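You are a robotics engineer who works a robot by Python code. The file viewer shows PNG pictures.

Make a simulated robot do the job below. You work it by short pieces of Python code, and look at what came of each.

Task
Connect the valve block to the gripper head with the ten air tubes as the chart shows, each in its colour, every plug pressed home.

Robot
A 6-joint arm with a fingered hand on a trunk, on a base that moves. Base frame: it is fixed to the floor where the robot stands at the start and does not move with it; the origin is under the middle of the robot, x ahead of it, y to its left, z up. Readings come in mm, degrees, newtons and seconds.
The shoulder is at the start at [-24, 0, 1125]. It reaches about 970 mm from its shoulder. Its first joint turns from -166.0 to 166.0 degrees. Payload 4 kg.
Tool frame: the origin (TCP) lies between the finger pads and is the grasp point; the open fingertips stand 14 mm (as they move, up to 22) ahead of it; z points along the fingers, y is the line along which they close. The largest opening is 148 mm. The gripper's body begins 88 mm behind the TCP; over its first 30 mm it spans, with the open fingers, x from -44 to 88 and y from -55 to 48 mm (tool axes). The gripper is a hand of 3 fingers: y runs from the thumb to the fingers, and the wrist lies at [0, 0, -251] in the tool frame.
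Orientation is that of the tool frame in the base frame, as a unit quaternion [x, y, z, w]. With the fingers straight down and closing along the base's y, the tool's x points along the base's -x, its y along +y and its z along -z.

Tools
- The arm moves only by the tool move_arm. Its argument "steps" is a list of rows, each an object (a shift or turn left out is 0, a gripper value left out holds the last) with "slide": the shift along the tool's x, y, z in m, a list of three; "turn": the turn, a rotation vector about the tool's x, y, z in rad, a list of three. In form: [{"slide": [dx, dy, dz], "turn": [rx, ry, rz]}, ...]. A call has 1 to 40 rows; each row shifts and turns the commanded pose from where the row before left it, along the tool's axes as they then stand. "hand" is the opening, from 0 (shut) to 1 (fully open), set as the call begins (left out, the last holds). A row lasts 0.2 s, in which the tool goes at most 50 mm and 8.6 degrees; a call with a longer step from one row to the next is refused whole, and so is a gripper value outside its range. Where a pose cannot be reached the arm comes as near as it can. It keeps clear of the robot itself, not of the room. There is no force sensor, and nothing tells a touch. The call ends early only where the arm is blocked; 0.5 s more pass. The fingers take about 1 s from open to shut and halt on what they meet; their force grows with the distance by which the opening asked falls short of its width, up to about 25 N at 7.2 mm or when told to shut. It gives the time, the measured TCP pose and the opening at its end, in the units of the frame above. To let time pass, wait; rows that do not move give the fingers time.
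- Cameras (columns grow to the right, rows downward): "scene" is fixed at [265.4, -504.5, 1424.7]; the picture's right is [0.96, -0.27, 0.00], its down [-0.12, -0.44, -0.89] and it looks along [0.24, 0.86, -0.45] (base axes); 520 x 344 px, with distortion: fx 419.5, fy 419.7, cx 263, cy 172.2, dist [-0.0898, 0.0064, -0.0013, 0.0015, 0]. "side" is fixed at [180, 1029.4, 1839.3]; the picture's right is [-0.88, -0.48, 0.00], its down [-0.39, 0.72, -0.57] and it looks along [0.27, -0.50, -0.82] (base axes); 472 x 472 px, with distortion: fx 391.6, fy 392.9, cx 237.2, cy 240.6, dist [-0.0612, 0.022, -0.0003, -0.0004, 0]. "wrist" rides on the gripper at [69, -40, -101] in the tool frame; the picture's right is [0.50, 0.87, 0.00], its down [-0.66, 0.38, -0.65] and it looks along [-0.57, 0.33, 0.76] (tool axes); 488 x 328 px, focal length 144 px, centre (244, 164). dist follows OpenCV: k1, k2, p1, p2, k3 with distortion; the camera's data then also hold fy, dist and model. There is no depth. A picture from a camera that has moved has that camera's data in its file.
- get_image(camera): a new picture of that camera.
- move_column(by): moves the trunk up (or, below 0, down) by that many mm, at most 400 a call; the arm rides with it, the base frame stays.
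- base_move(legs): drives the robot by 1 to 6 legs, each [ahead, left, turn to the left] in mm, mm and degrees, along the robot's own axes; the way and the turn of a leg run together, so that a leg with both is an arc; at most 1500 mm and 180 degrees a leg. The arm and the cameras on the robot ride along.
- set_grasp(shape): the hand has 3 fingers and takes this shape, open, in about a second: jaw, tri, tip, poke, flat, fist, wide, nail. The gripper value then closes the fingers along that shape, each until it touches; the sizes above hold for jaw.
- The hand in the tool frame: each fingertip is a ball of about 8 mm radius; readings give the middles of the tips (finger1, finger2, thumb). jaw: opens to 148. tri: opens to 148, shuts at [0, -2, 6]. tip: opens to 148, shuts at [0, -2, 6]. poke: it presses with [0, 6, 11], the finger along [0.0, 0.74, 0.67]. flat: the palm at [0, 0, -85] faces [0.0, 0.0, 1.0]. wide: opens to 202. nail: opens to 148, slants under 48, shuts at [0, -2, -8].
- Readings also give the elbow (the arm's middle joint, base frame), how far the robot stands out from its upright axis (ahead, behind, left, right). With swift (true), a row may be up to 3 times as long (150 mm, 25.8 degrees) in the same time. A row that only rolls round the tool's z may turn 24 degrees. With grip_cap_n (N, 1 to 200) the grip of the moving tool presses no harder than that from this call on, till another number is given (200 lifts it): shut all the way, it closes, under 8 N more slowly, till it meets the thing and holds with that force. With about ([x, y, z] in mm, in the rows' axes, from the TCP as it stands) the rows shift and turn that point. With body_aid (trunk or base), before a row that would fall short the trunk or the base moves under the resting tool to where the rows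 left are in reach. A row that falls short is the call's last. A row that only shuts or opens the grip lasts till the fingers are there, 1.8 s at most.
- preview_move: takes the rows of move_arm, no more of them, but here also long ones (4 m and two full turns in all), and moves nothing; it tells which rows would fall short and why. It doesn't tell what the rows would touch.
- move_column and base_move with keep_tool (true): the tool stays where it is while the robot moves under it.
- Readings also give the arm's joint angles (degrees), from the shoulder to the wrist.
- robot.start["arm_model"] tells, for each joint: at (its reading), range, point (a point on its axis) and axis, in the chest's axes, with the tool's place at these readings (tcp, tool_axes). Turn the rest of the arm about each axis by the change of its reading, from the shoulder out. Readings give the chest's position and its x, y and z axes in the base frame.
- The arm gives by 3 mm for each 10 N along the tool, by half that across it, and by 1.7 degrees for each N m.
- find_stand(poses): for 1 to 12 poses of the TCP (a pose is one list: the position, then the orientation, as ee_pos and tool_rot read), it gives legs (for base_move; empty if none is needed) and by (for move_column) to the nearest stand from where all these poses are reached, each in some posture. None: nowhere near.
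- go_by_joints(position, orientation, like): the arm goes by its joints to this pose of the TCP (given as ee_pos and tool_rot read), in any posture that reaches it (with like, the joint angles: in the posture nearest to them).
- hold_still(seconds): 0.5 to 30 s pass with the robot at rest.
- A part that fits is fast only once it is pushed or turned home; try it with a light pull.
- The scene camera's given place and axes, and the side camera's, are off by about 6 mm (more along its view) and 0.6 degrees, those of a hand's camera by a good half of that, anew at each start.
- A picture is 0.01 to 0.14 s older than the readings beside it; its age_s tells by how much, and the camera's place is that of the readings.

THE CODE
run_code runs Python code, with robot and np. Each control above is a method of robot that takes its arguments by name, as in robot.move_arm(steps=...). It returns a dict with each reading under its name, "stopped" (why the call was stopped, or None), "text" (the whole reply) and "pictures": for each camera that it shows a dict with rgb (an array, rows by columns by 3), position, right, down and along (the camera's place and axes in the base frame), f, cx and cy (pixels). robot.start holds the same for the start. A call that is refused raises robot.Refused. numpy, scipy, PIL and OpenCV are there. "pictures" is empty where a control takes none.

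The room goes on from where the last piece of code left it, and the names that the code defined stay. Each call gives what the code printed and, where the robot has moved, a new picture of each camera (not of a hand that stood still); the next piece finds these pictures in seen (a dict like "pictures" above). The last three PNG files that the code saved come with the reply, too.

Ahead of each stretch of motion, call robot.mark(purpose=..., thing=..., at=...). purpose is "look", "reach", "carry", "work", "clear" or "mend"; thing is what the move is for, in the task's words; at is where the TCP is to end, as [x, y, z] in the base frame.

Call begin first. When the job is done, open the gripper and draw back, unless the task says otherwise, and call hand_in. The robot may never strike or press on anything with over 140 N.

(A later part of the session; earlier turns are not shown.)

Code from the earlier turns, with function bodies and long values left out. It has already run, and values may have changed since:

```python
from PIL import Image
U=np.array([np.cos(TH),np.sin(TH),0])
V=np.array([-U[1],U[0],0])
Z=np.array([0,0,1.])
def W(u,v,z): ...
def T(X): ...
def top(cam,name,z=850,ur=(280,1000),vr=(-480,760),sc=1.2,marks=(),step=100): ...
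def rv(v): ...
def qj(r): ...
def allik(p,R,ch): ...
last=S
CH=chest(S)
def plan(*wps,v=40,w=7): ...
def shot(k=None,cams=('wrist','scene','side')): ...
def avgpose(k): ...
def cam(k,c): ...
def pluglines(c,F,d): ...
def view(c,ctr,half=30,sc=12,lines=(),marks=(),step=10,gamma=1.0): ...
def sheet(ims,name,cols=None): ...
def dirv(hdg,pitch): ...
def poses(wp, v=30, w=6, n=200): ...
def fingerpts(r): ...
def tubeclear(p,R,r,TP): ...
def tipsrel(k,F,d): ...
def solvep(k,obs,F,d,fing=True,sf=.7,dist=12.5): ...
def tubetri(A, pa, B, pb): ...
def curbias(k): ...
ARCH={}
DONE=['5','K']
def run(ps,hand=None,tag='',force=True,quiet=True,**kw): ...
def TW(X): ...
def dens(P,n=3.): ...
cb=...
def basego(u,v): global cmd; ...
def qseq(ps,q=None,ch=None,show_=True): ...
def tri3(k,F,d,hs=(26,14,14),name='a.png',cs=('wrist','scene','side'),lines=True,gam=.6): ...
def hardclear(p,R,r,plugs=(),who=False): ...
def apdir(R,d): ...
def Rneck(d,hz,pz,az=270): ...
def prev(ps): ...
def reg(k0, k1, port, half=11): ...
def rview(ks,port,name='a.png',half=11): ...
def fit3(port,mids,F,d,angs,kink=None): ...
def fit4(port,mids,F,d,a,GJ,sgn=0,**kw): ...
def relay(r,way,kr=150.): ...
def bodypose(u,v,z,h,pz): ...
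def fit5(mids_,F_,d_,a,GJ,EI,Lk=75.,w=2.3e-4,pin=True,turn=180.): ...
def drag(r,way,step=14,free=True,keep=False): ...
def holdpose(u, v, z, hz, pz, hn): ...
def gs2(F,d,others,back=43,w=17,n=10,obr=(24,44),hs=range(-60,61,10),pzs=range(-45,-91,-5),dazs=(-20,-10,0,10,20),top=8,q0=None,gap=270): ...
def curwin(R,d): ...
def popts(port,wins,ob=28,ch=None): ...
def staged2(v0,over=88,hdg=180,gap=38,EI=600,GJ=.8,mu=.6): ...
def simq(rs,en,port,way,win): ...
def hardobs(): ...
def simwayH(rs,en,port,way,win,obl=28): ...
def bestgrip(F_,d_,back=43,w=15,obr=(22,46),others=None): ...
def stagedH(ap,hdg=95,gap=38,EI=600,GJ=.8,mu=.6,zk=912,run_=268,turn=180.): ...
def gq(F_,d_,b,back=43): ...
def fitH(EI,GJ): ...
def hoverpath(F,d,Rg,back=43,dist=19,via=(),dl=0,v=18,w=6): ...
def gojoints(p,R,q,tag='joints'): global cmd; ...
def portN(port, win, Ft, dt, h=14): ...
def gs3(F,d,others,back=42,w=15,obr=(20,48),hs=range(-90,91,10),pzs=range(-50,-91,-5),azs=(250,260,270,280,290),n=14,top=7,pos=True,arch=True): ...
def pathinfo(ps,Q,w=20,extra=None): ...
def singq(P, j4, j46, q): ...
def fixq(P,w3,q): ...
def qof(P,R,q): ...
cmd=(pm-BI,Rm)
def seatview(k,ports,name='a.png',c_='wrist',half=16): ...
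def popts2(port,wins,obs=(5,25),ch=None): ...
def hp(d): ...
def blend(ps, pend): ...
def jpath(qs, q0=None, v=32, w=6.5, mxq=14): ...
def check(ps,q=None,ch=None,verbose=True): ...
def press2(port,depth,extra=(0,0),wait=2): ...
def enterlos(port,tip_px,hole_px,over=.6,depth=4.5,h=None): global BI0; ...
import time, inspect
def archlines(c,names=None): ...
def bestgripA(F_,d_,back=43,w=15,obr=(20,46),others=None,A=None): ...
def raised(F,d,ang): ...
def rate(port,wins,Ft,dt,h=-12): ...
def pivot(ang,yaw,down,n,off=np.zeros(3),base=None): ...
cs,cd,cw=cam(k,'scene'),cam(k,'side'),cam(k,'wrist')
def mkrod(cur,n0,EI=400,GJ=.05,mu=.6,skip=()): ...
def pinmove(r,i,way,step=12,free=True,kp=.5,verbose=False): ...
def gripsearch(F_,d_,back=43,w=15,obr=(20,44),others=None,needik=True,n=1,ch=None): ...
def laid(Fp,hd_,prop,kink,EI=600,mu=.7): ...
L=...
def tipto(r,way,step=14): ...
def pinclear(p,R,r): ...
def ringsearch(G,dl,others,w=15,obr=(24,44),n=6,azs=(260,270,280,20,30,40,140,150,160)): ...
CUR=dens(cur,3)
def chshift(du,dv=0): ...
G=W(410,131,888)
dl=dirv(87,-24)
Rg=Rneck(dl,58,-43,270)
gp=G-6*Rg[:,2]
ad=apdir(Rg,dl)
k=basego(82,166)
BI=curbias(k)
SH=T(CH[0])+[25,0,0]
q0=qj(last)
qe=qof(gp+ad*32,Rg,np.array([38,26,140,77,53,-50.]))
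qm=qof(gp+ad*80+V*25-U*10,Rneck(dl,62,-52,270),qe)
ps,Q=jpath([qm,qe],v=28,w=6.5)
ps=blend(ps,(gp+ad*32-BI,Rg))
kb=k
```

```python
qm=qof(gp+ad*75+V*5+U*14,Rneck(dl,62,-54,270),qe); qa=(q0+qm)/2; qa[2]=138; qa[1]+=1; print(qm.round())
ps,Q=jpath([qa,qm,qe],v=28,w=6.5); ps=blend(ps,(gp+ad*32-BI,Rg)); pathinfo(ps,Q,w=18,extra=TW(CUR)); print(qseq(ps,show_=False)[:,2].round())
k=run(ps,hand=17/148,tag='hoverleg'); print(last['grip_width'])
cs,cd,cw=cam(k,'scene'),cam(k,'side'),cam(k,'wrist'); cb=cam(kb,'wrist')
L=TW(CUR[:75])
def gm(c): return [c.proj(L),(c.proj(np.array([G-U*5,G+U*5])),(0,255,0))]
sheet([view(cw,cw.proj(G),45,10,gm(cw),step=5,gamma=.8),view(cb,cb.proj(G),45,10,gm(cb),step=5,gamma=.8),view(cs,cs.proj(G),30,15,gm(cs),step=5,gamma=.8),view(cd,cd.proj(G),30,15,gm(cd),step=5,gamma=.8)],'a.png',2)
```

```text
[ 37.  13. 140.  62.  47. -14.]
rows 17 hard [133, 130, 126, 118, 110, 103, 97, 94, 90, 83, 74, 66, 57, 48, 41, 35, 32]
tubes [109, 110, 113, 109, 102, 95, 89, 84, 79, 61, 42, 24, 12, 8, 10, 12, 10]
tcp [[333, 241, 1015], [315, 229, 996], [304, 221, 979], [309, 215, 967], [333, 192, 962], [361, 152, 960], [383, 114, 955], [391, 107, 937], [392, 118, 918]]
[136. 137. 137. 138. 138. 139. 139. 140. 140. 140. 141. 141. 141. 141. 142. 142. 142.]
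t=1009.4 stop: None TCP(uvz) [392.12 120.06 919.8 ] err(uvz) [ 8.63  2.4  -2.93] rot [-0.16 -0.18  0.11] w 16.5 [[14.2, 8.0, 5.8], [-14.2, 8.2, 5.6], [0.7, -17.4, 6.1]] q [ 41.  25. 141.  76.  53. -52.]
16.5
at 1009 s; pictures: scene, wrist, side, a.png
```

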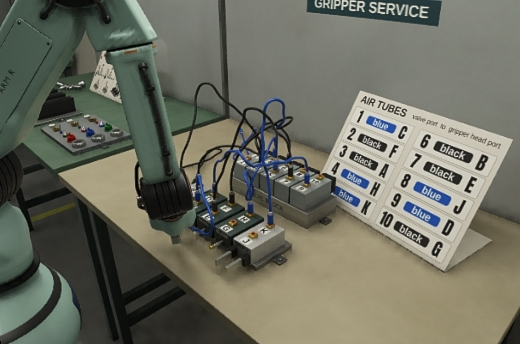

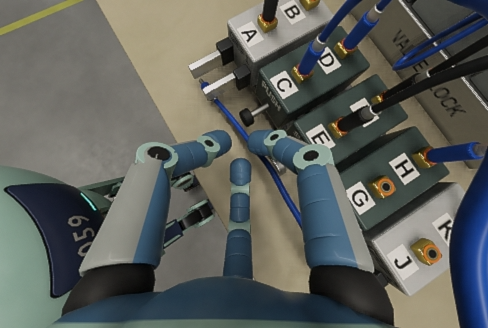

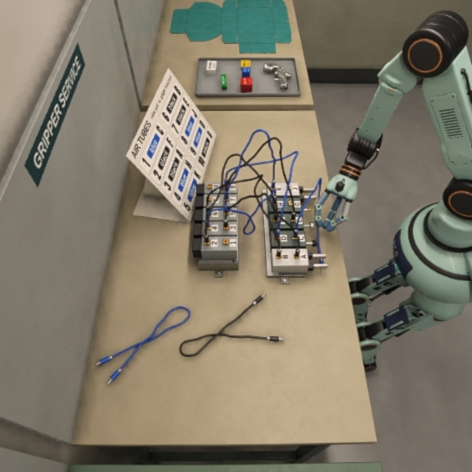

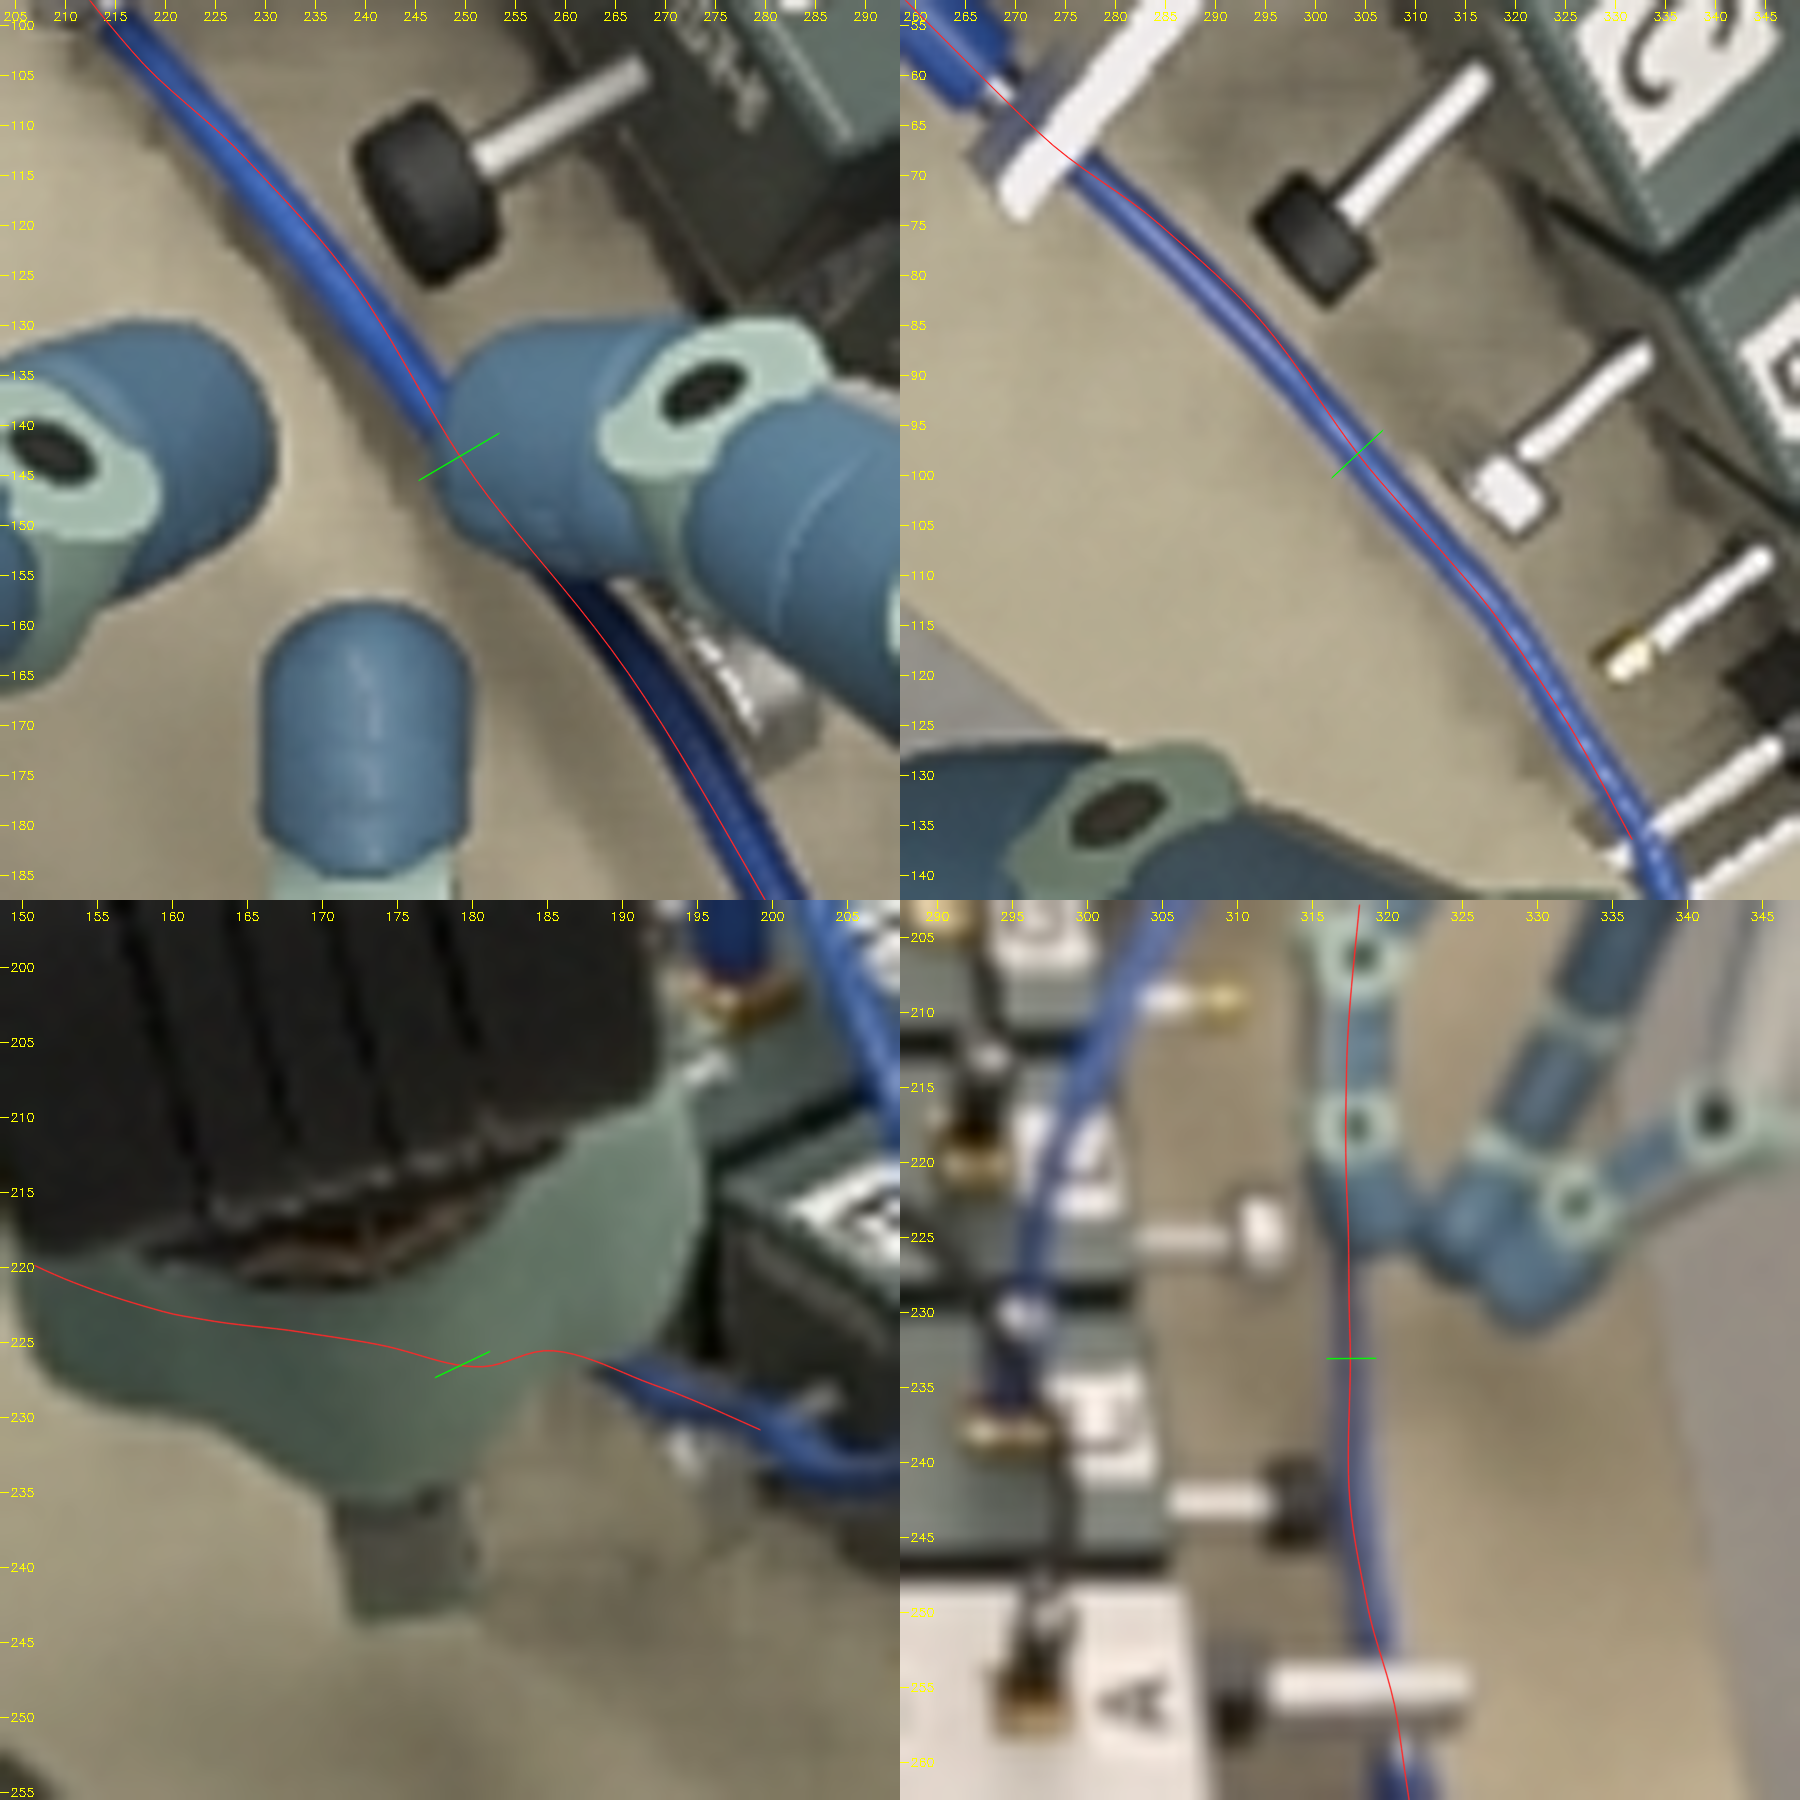

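```python
BI=curbias(k)
k=run(plan((gp-BI,Rg),v=7),hand=17/148,tag='downleg'); tipsrel(k,G,dl)
k=run([cmd]*3,hand=6.5/148,tag='ringleg',grip_cap_n=14); print(last['grip_width']); tipsrel(k,G,dl)
cs,cd,cw=cam(k,'scene'),cam(k,'side'),cam(k,'wrist')
sheet([view(cw,cw.proj(G)+[-5,-15],55,8,gm(cw),step=5,gamma=.8),view(cd,cd.proj(G),44,10,gm(cd),step=5,gamma=.8)],'a.png',2)
```

```text
t=1011.1 stop: None TCP(uvz) [408.07 127.85 892.1 ] err(uvz) [ 8.54  2.91 -4.05] rot [-0.12 -0.16  0.02] w 16.5 [[14.2, 8.0, 5.8], [-14.2, 8.2, 5.6], [0.7, -17.4, 6.1]] q [ 38.  30. 139.  82.  52. -56.]
tips: dist to axis [15.8 16.1 14.6] along [-4.1 -4.4  9.1]
t=1012.4 stop: None TCP(uvz) [407.94 127.81 892.4 ] err(uvz) [ 8.41  2.87 -3.75] rot [-0.16 -0.18  0.11] w 8.3 [[9.0, 5.2, 4.3], [-9.2, 4.0, 3.6], [-0.1, -9.7, 5.0]] q [ 38.  30. 139.  82.  52. -56.]
8.3
tips: dist to axis [9.8 9.4 8.8] along [-4.  -4.   4.2]
at 1012 s; pictures: scene, wrist, side, a.png
```

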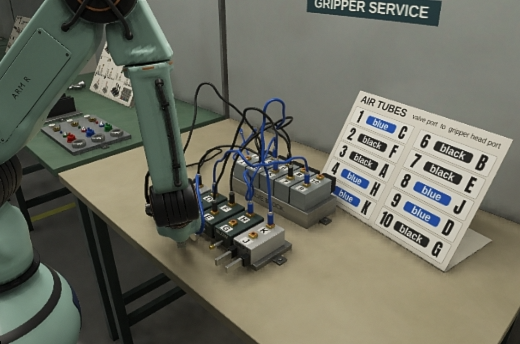

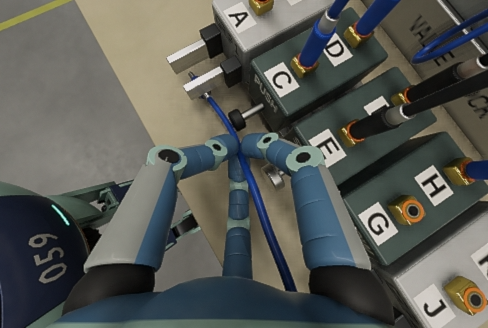

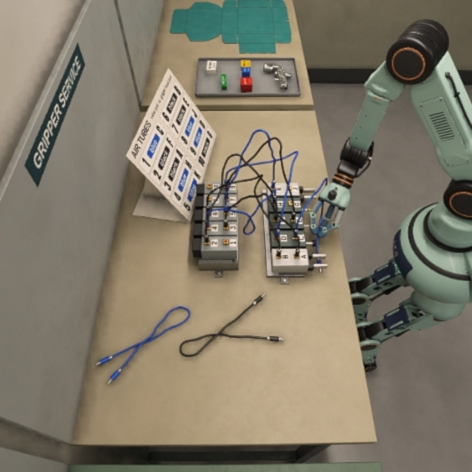

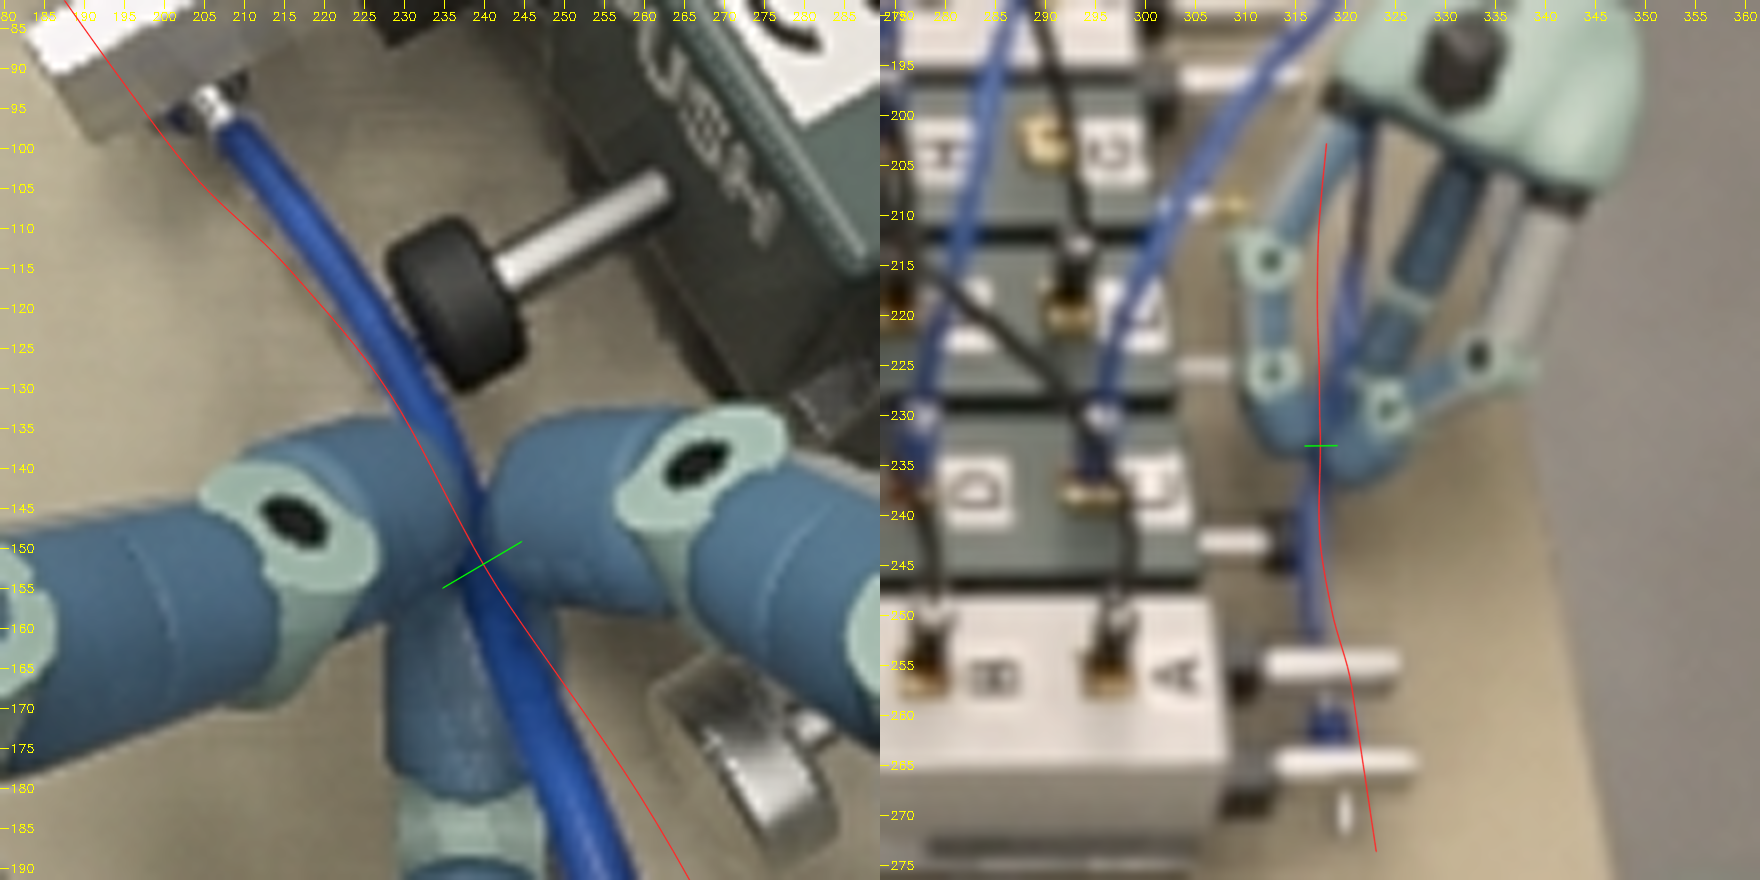

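```python
def ringpose(Gt,R): return (W(*Gt)-6*R[:,2]-BI,R)
R1=rv(Z*np.radians(8))@Rg; R2=rv(Z*np.radians(22))@Rg
ps=poses([ringpose((394,116,892),R1),ringpose((376,108,894),R2)],v=9,w=4); Q=qseq(ps); pathinfo(ps,Q,w=8)
robot.mark(purpose='carry',thing='free end of the blue air tube (1-C)',at=(ps[-1][0]+BI).round().tolist())
k=run(ps,tag='swingout'); time.sleep(.4); shot(k)
cs,cd,cw=cam(k,'scene'),cam(k,'side'),cam(k,'wrist')
sheet([view(cw,(225,125),55,8,step=5,gamma=.8),view(cd,(328,240),44,10,step=5,gamma=.8)],'a.png',2)
```

```text
j3 [139, 138, 136, 134, 133, 131, 130, 130]
j4 [78, 74, 69, 64, 60, 56, 54, 53]
j5 [53, 53, 54, 56, 57, 58, 58, 59]
j6 [-55, -54, -53, -52, -51, -51, -51, -51]
rows 8 hard [14, 19, 24, 25, 25, 26, 26, 26]
tubes [38, 43, 48, 52, 55, 58, 59, 60]
tcp [[405, 124, 893], [393, 113, 896], [383, 106, 897], [376, 104, 898]]
t=1014.5 stop: None TCP(uvz) [375.62 103.52 897.9 ] err(uvz) [ 8.52  2.18 -4.25] rot [-0.07 -0.02 -0.21] w 7.1 [[8.8, 4.9, 4.7], [-8.8, 5.3, 6.1], [-0.1, -9.7, 5.0]] q [ 40.  32. 129.  54.  58. -50.]
at 1014 s; pictures: scene, wrist, side, a.png
```

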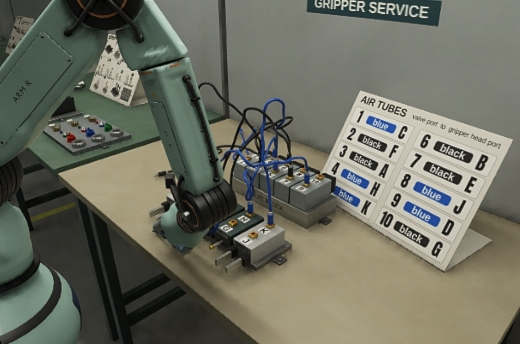

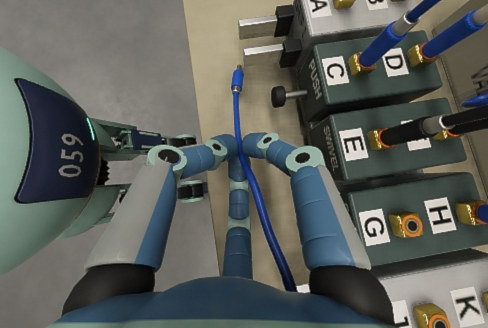

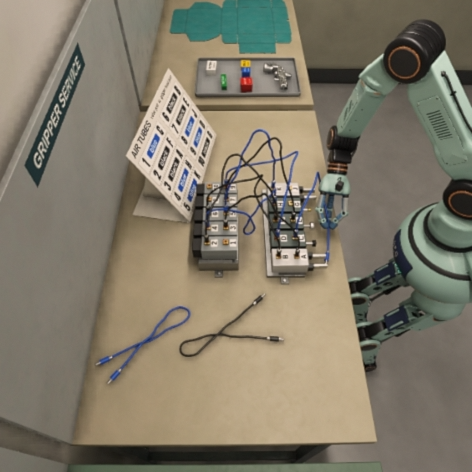

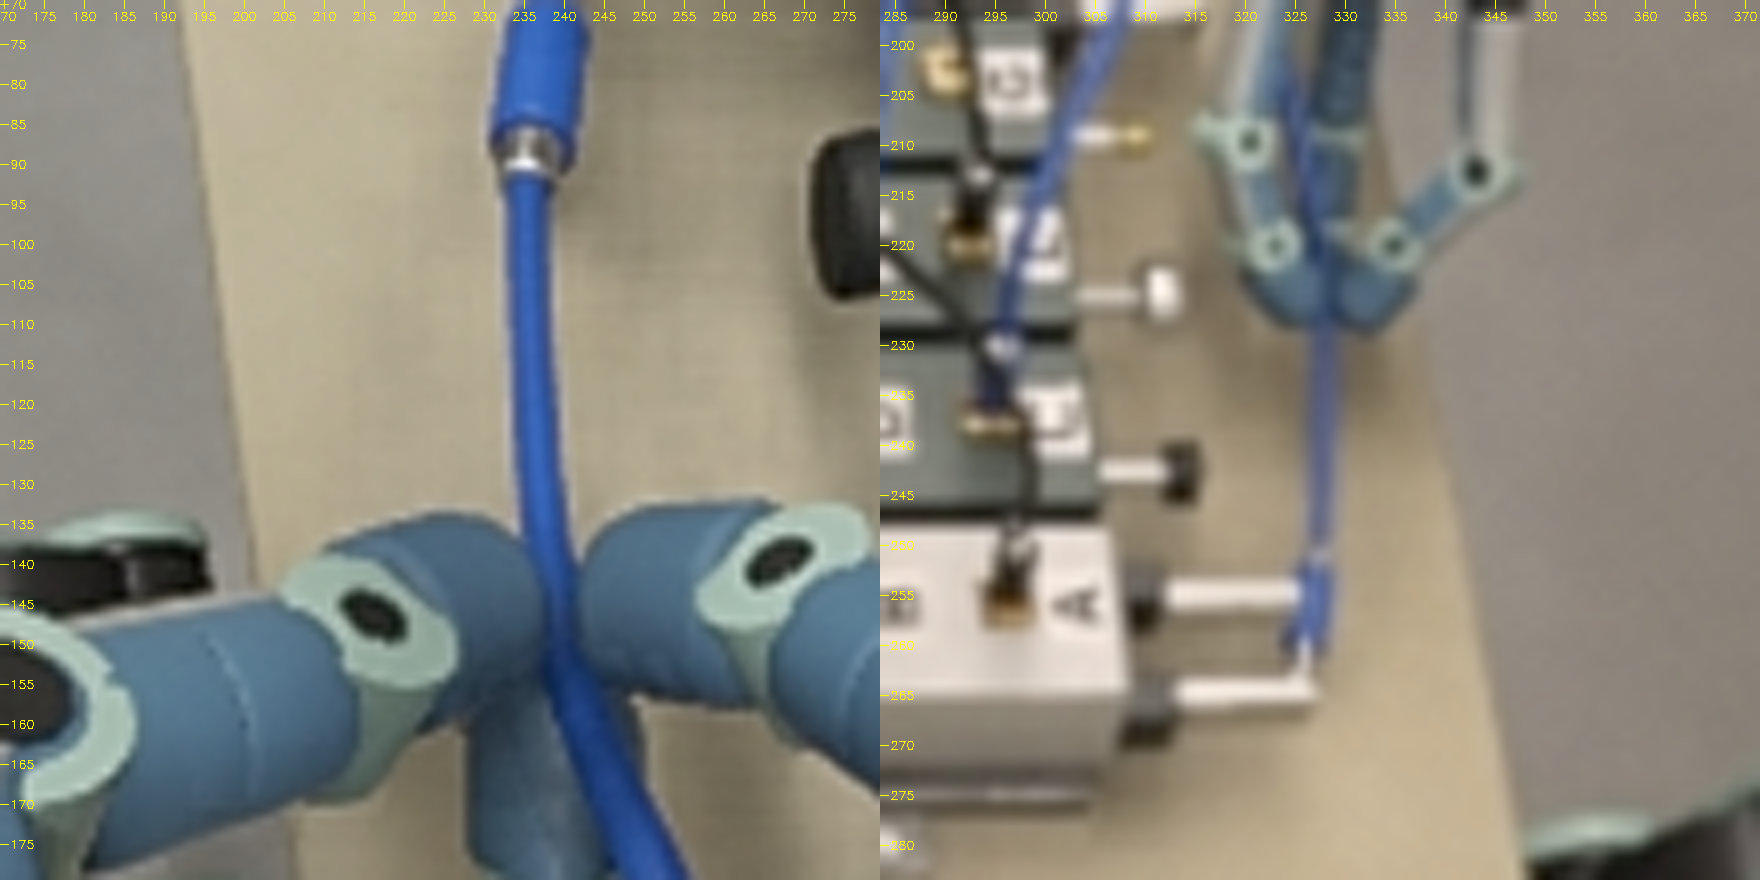

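```python
p,R=cmd
k=run([(p,R)]*2+[(p-R[:,2]*t+Z*t*.3,R) for t in (5,12,20)],hand=19/148,tag='offleg'); time.sleep(.7); shot(k)
cs,cd,cw=cam(k,'scene'),cam(k,'side'),cam(k,'wrist')
sheet([view(cw,(235,130),73,6,step=5,gamma=.8),view(cd,(328,230),44,10,step=5,gamma=.8)],'a.png',2)
```

```text
t=1016.4 stop: None TCP(uvz) [373.75  87.94 918.  ] err(uvz) [ 9.2   1.01 -3.79] rot [-0.15 -0.14 -0.26] w 17.2 [[15.5, 8.1, 6.4], [-15.3, 9.1, 5.3], [0.4, -16.3, 5.8]] q [ 43.  30. 128.  51.  61. -48.]
at 1016 s; pictures: scene, wrist, side, a.png
```

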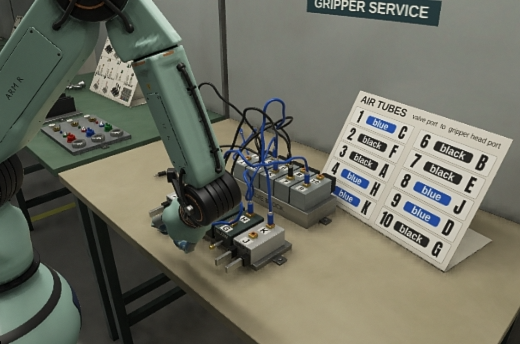

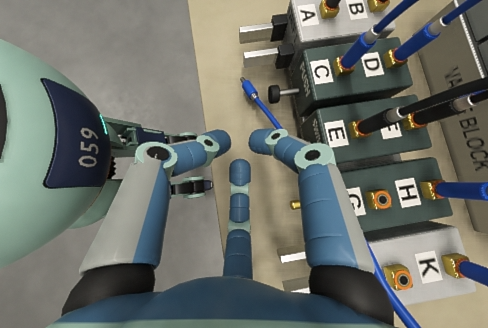

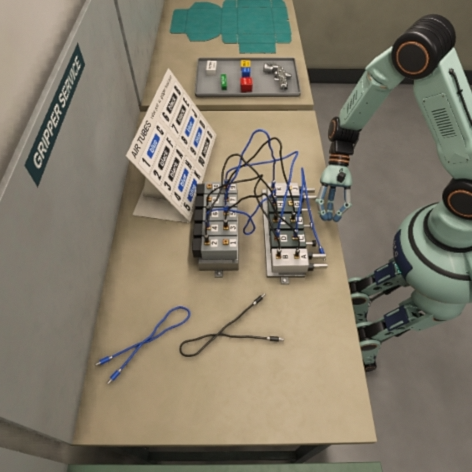

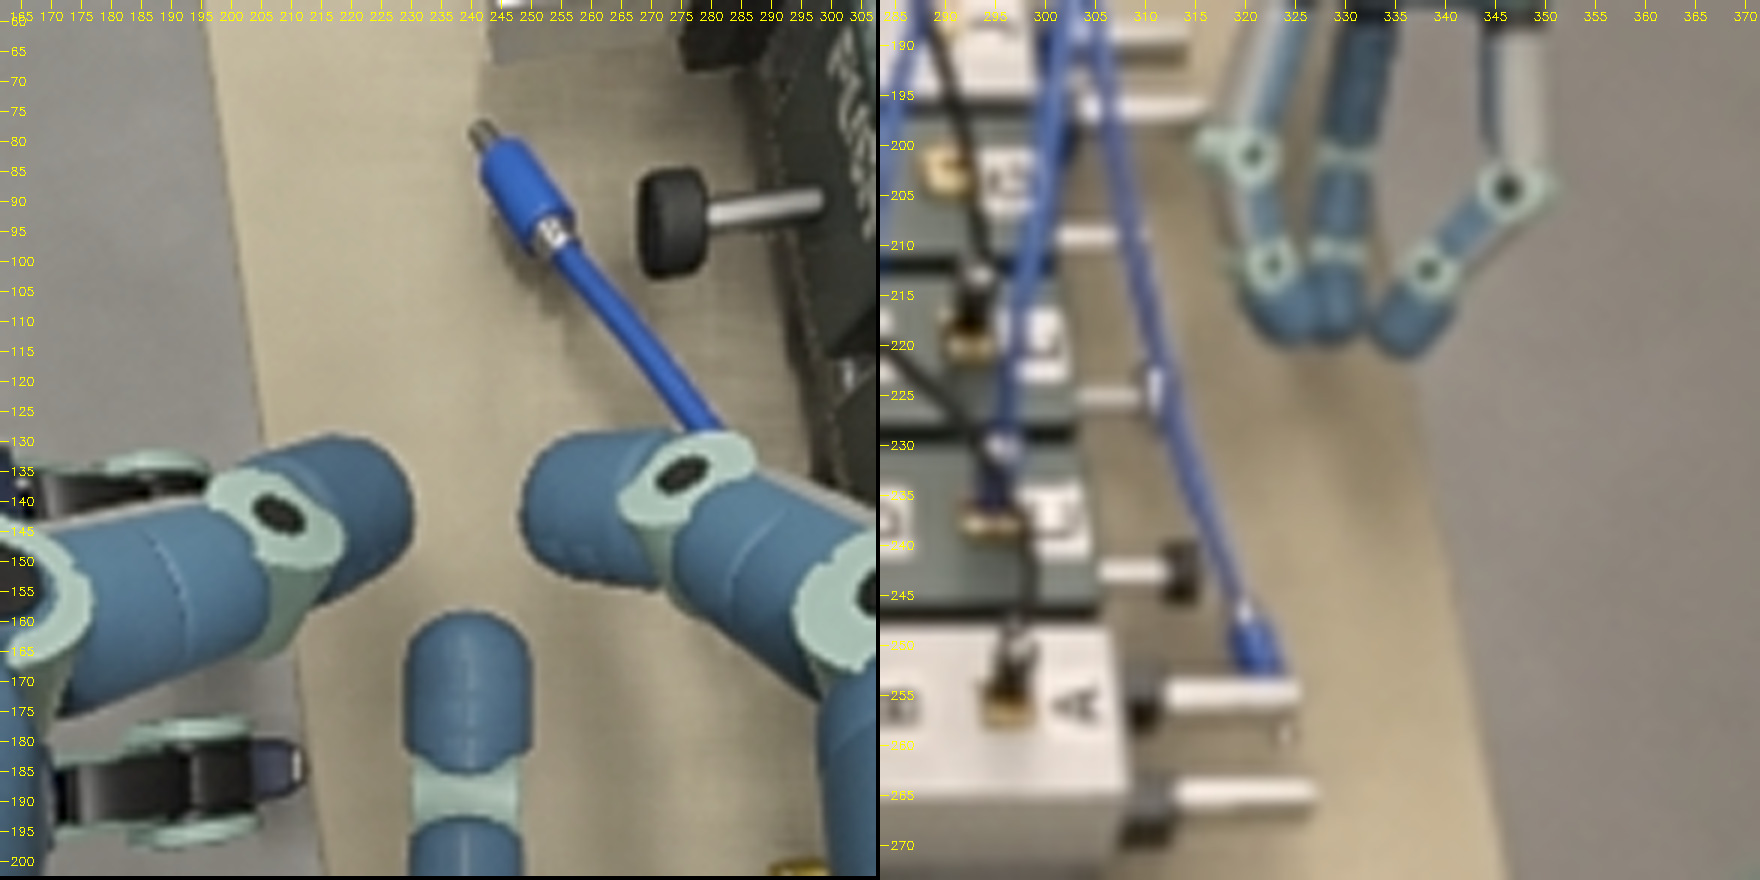

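```python
F=W(397,195,857); d=dirv(105,-15)
obs=[('wrist','tip',(241.7,78.3)),('wrist','front',(245.3,83.5)),('wrist','rear',(252,93.3)),('wrist','end',(254.5,96.7)),('side','tip',(324.4,260),.7),('side','rear',(320.6,248),.7),('side','end',(319.8,245.6),.7)]
F,d=solvep(k,obs,F,d,fing=False); print(T(F).round(1),hp(d),T(F+14*d).round(1))
legS=[(319.8,246),(317,239),(314,231),(312,224),(309.5,213),(307,200),(305,188),(303.5,175)]
Xl=tubetri(cw,[(260,103),(266,110),(272,118),(279,127),(372,250),(385,280),(400,305)],cd,legS)
tri3(k,F,d,cs=('wrist','side'),hs=(20,14)); Image.fromarray(cd.rgb[150:270,270:350]).resize((800,1200),Image.LANCZOS).save('b.png')
```

```text
res [-0.2 -0.1 -0.1 -0.1  0.5  0.3 -0.1 -0.2 -0.6  0.4  0.3 -0.2  0.6 -0. ]
[396.9 192.5 857.6] (103, -25) [394.  204.9 851.8]
(260, 103) [408. 154. 873.] 0.1
(266, 110) [412. 143. 878.] 0.1
(272, 118) [416. 130. 882.] 0.1
(279, 127) [420. 117. 888.] 0.1
(372, 250) [442.  14. 947.] 0.1
(385, 280) [443.  -0. 950.] 0.1
(400, 305) [444. -10. 954.] 0.1
wrist {'tip': (241.6, 78.3), 'front': (245.2, 83.5), 'rear': (252.2, 93.5), 'end': (254.4, 96.6)}
side {'tip': (324.0, 260.3), 'front': (322.8, 255.7), 'rear': (320.8, 247.8), 'end': (320.2, 245.6)}
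at 1016 s; pictures: a.png, b.png
```

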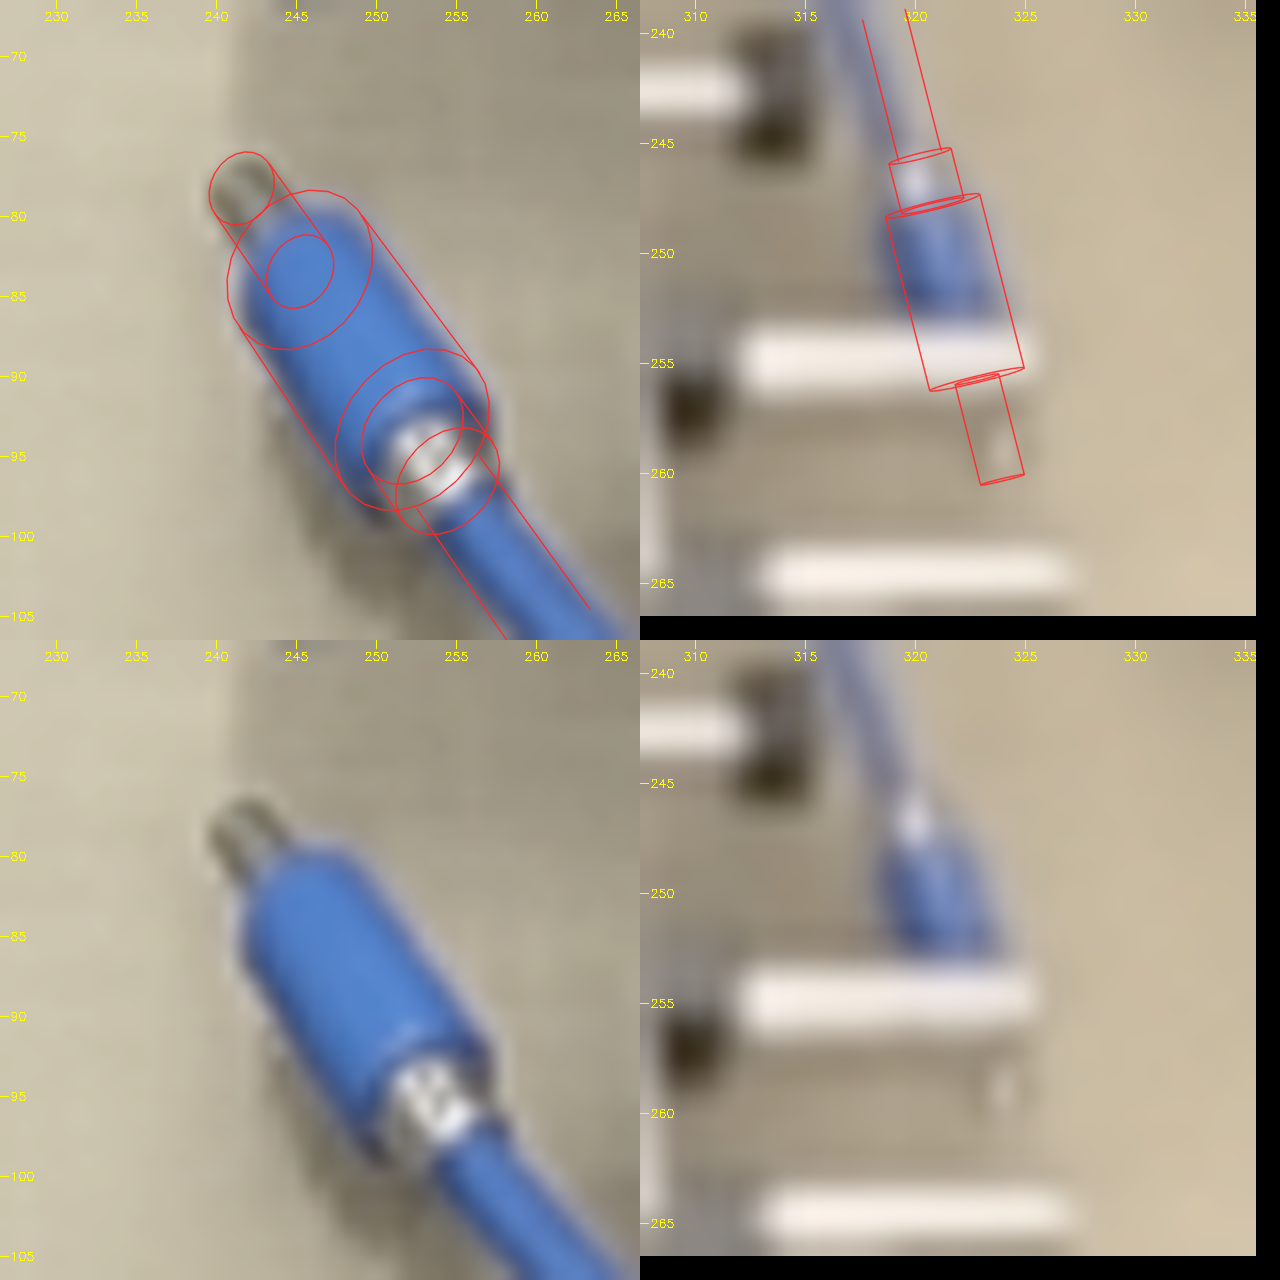

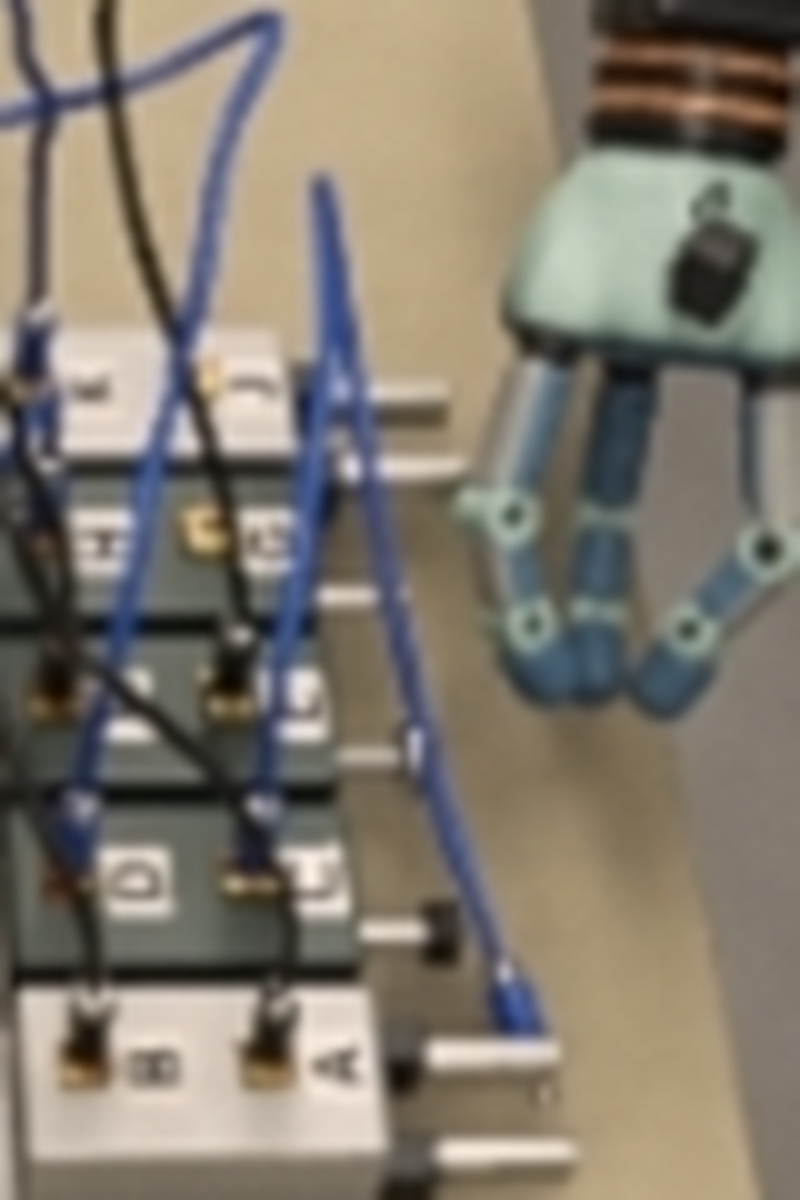

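```python
leg=np.array([T(F+14*d),T(F-31*d),(408,154,873),(412,143,878),(416,130,882),(420,117,888),(426,90,902),(435,50,925),(442,14,947),(444,-10,954),(447,-28,975),(450,-15,1005),(458,30,1015),(470,90,1008),(482,138,988),(486,156,968),(486,160,945)]); CUR=dens(leg,2); up=TW(CUR[np.argmin(np.abs(CUR[:80,1]-50)+0):][20:]); up=TW(CUR[int(np.argmax(CUR[:,1]<40)):])
S=np.r_[0,np.cumsum(np.linalg.norm(np.diff(CUR,axis=0),axis=1))]-14
A=np.vstack(list(ARCH.values()))[::2]
for back in (46,52,58,66):
    i=np.argmin(np.abs(S-back)); G=TW(CUR[i]); dl=dirv(106,-22); print(back,CUR[i].round()); res=[]
    for hz in range(76,112,5):
        for pz in (-40,-44,-48,-52):
            for az in (260,270,280):
                R=Rneck(dl,hz,pz,az); ob=np.degrees(np.arccos(dl@R[:,2])); p=G-6*R[:,2]; c=hardclear(p,R,15.5,DONE,True); pc=pinclear(p,R,15.5); H=np.array([p-R[:,2]*z for z in (100,150,200,250)])
                cl=lambda O:min(float(tubeclear(p,R,15.5,O)),float((np.linalg.norm(H[:,None]-O[None],axis=2).min(1)-[45,40,44,55]).min()))
                a,t=cl(A),cl(up); res.append((round(float(min(c[0],pc,t+12,a+8,6)-max(0,ob-26)*.25-abs(az-270)*.05),1),c[0],c[1],round(pc),round(t),round(a),'ob',round(ob),hz,pz,az))
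    res.sort(reverse=True)
    for x in res[:4]: print('   ',x)
```

```text
46 [409. 152. 874.]
    (-8.8, -8.7, 'head', -9, -4, 27, 'ob', 25, 86, -40, 270)
    (-9.2, -3.3, 'head', -9, 3, 32, 'ob', 28, 81, -40, 270)
    (-9.5, -3.5, 'head', -9, -4, 30, 'ob', 25, 86, -40, 280)
    (-9.5, -7.7, 'head', -8, 3, 28, 'ob', 28, 81, -40, 260)
52 [411. 147. 876.]
    (-6.2, -3.5, 'head', -4, 7, 28, 'ob', 31, 76, -40, 260)
    (-6.8, -3.7, 'head', -6, 0, 28, 'ob', 28, 81, -40, 270)
    (-7.0, -6.0, 'head', -6, 4, 26, 'ob', 30, 81, -44, 270)
    (-7.3, -3.9, 'head', -5, 15, 29, 'ob', 35, 76, -48, 270)
58 [413. 141. 879.]
    (-2.3, -0.2, 'head', -1, 5, 29, 'ob', 31, 76, -40, 270)
    (-3.8, 0.3, 'head', -3, -2, 30, 'ob', 28, 81, -40, 280)
    (-3.9, -2.4, 'head', -2, 2, 28, 'ob', 30, 81, -44, 280)
    (-4.3, -2.5, 'head', 0, 8, 27, 'ob', 33, 76, -44, 270)
66 [415. 134. 881.]
    (-2.7, -1.1, 'head', -1, 2, 24, 'ob', 31, 76, -40, 270)
    (-4.5, -3.0, 'head', -3, -1, 23, 'ob', 30, 81, -44, 280)
    (-4.8, -2.0, 'head', -1, 9, 25, 'ob', 35, 76, -48, 280)
    (-5.0, -3.2, 'head', 1, 5, 22, 'ob', 33, 76, -44, 270)
at 1016 s; pictures: none, as the robot has not moved
```

```python
a=top(cw,None,z=906,ur=(390,500),vr=(70,230),sc=5.5,step=10); b=top(cw,None,z=879,ur=(390,500),vr=(70,230),sc=5.5,step=10)
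Image.fromarray(np.hstack([a,b])).save('a.png')
i=np.argmin(np.abs(S-58)); G=TW(CUR[i]); dl=dirv(106,-22); R=Rneck(dl,76,-40,270); p=G-6*R[:,2]; H=fingerpts(15.5); print(np.c_[T(p+H[:,:3]@R.T),H[:,3]][[0,3,6,9,12,15,18]].round())
```

```text
[[426. 143. 885.   8.]
 [431. 138. 893.   9.]
 [435. 133. 902.  10.]
 [441. 123. 915.  11.]
 [447. 114. 928.  12.]
 [438.  95. 942.  11.]
 [429.  77. 955.  11.]]
at 1016 s; pictures: a.png
```

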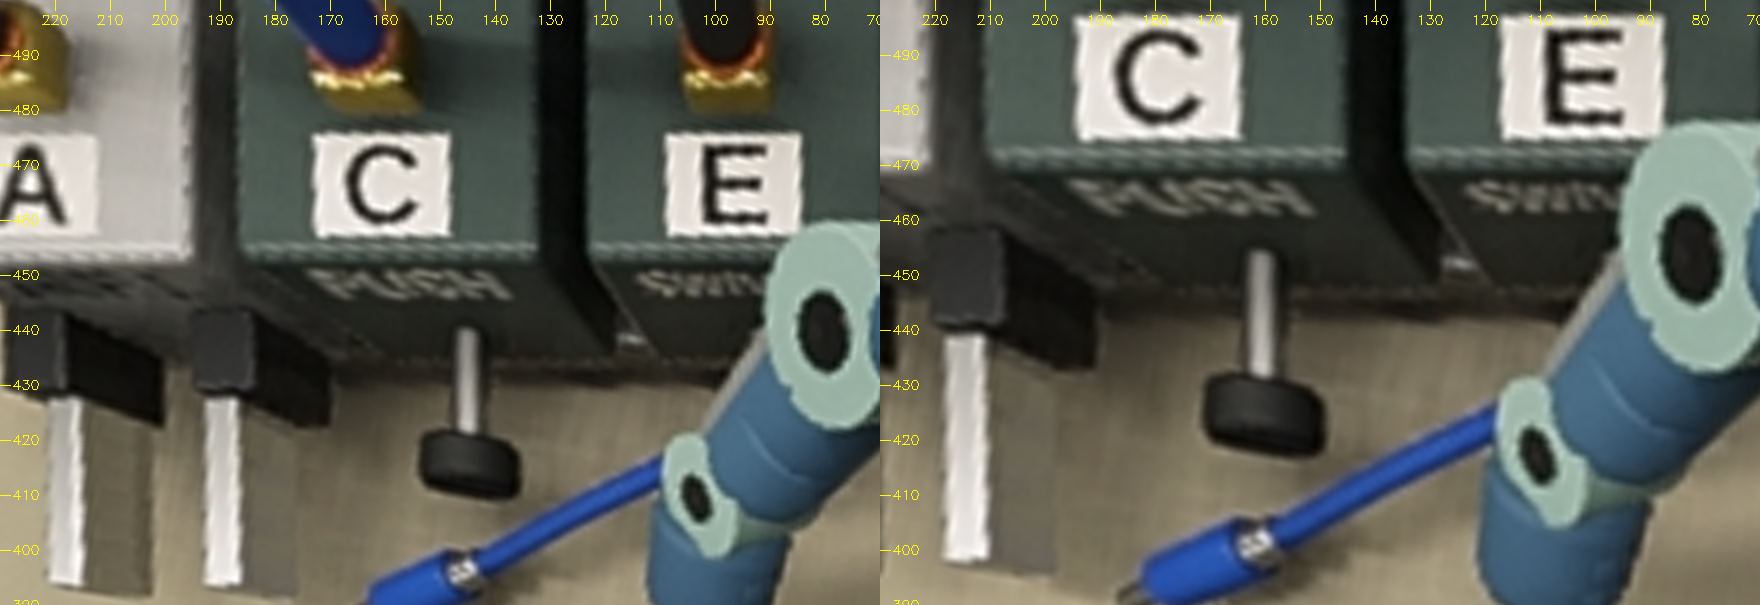

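```python
BI=curbias(k)
i=np.argmin(np.abs(S-63)); G=TW(CUR[i]); dl=dirv(106,-22); Rg=Rneck(dl,79,-40,272); gp=G-6*Rg[:,2]; ad=apdir(Rg,dl); print(T(G).round(),T(ad).round(2),np.degrees(np.arccos(dl@Rg[:,2])))
robot.mark(purpose='reach',thing='free plug of the blue air tube (1-C)',at=gp.round().tolist())
ps=poses([(gp+ad*22-BI,Rg)],v=9,w=4); Q=qseq(ps); pathinfo(ps,Q,w=16,extra=TW(CUR))
k=run(ps,hand=15.5/148,tag='hoverleg'); time.sleep(.4); shot(k)
cs,cd,cw=cam(k,'scene'),cam(k,'side'),cam(k,'wrist'); L=TW(CUR[:90])
sheet([view(cw,cw.proj(G)+[-5,-10],44,10,gm(cw)+pluglines(cw,F,d),step=5,gamma=.8),view(cd,cd.proj(G),29,15,gm(cd)+pluglines(cd,F,d),step=5,gamma=.8)],'a.png',2)
```

```text
[414. 138. 880.] [-0.36 -0.47  0.8 ] 29.115294495082548
j3 [129, 129, 129, 128, 128, 128, 128, 128]
j4 [51, 52, 53, 54, 55, 57, 57, 58]
j5 [61, 61, 61, 61, 61, 61, 61, 61]
j6 [-48, -49, -49, -49, -50, -50, -50, -50]
rows 8 hard [41, 38, 34, 28, 23, 18, 14, 13]
tubes [26, 22, 17, 13, 10, 8, 5, 3]
tcp [[376, 91, 916], [386, 102, 911], [396, 113, 906], [404, 121, 902]]
t=1018.3 stop: None TCP(uvz) [405.07 123.12 901.9 ] err(uvz) [ 8.91  1.39 -3.79] rot [-0.43  0.09 -0.11] w 14.9 [[13.0, 7.6, 6.1], [-13.9, 7.8, 6.2], [-0.5, -16.8, 6.0]] q [ 37.  34. 127.  58.  60. -50.]
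at 1018 s; pictures: scene, wrist, side, a.png
```

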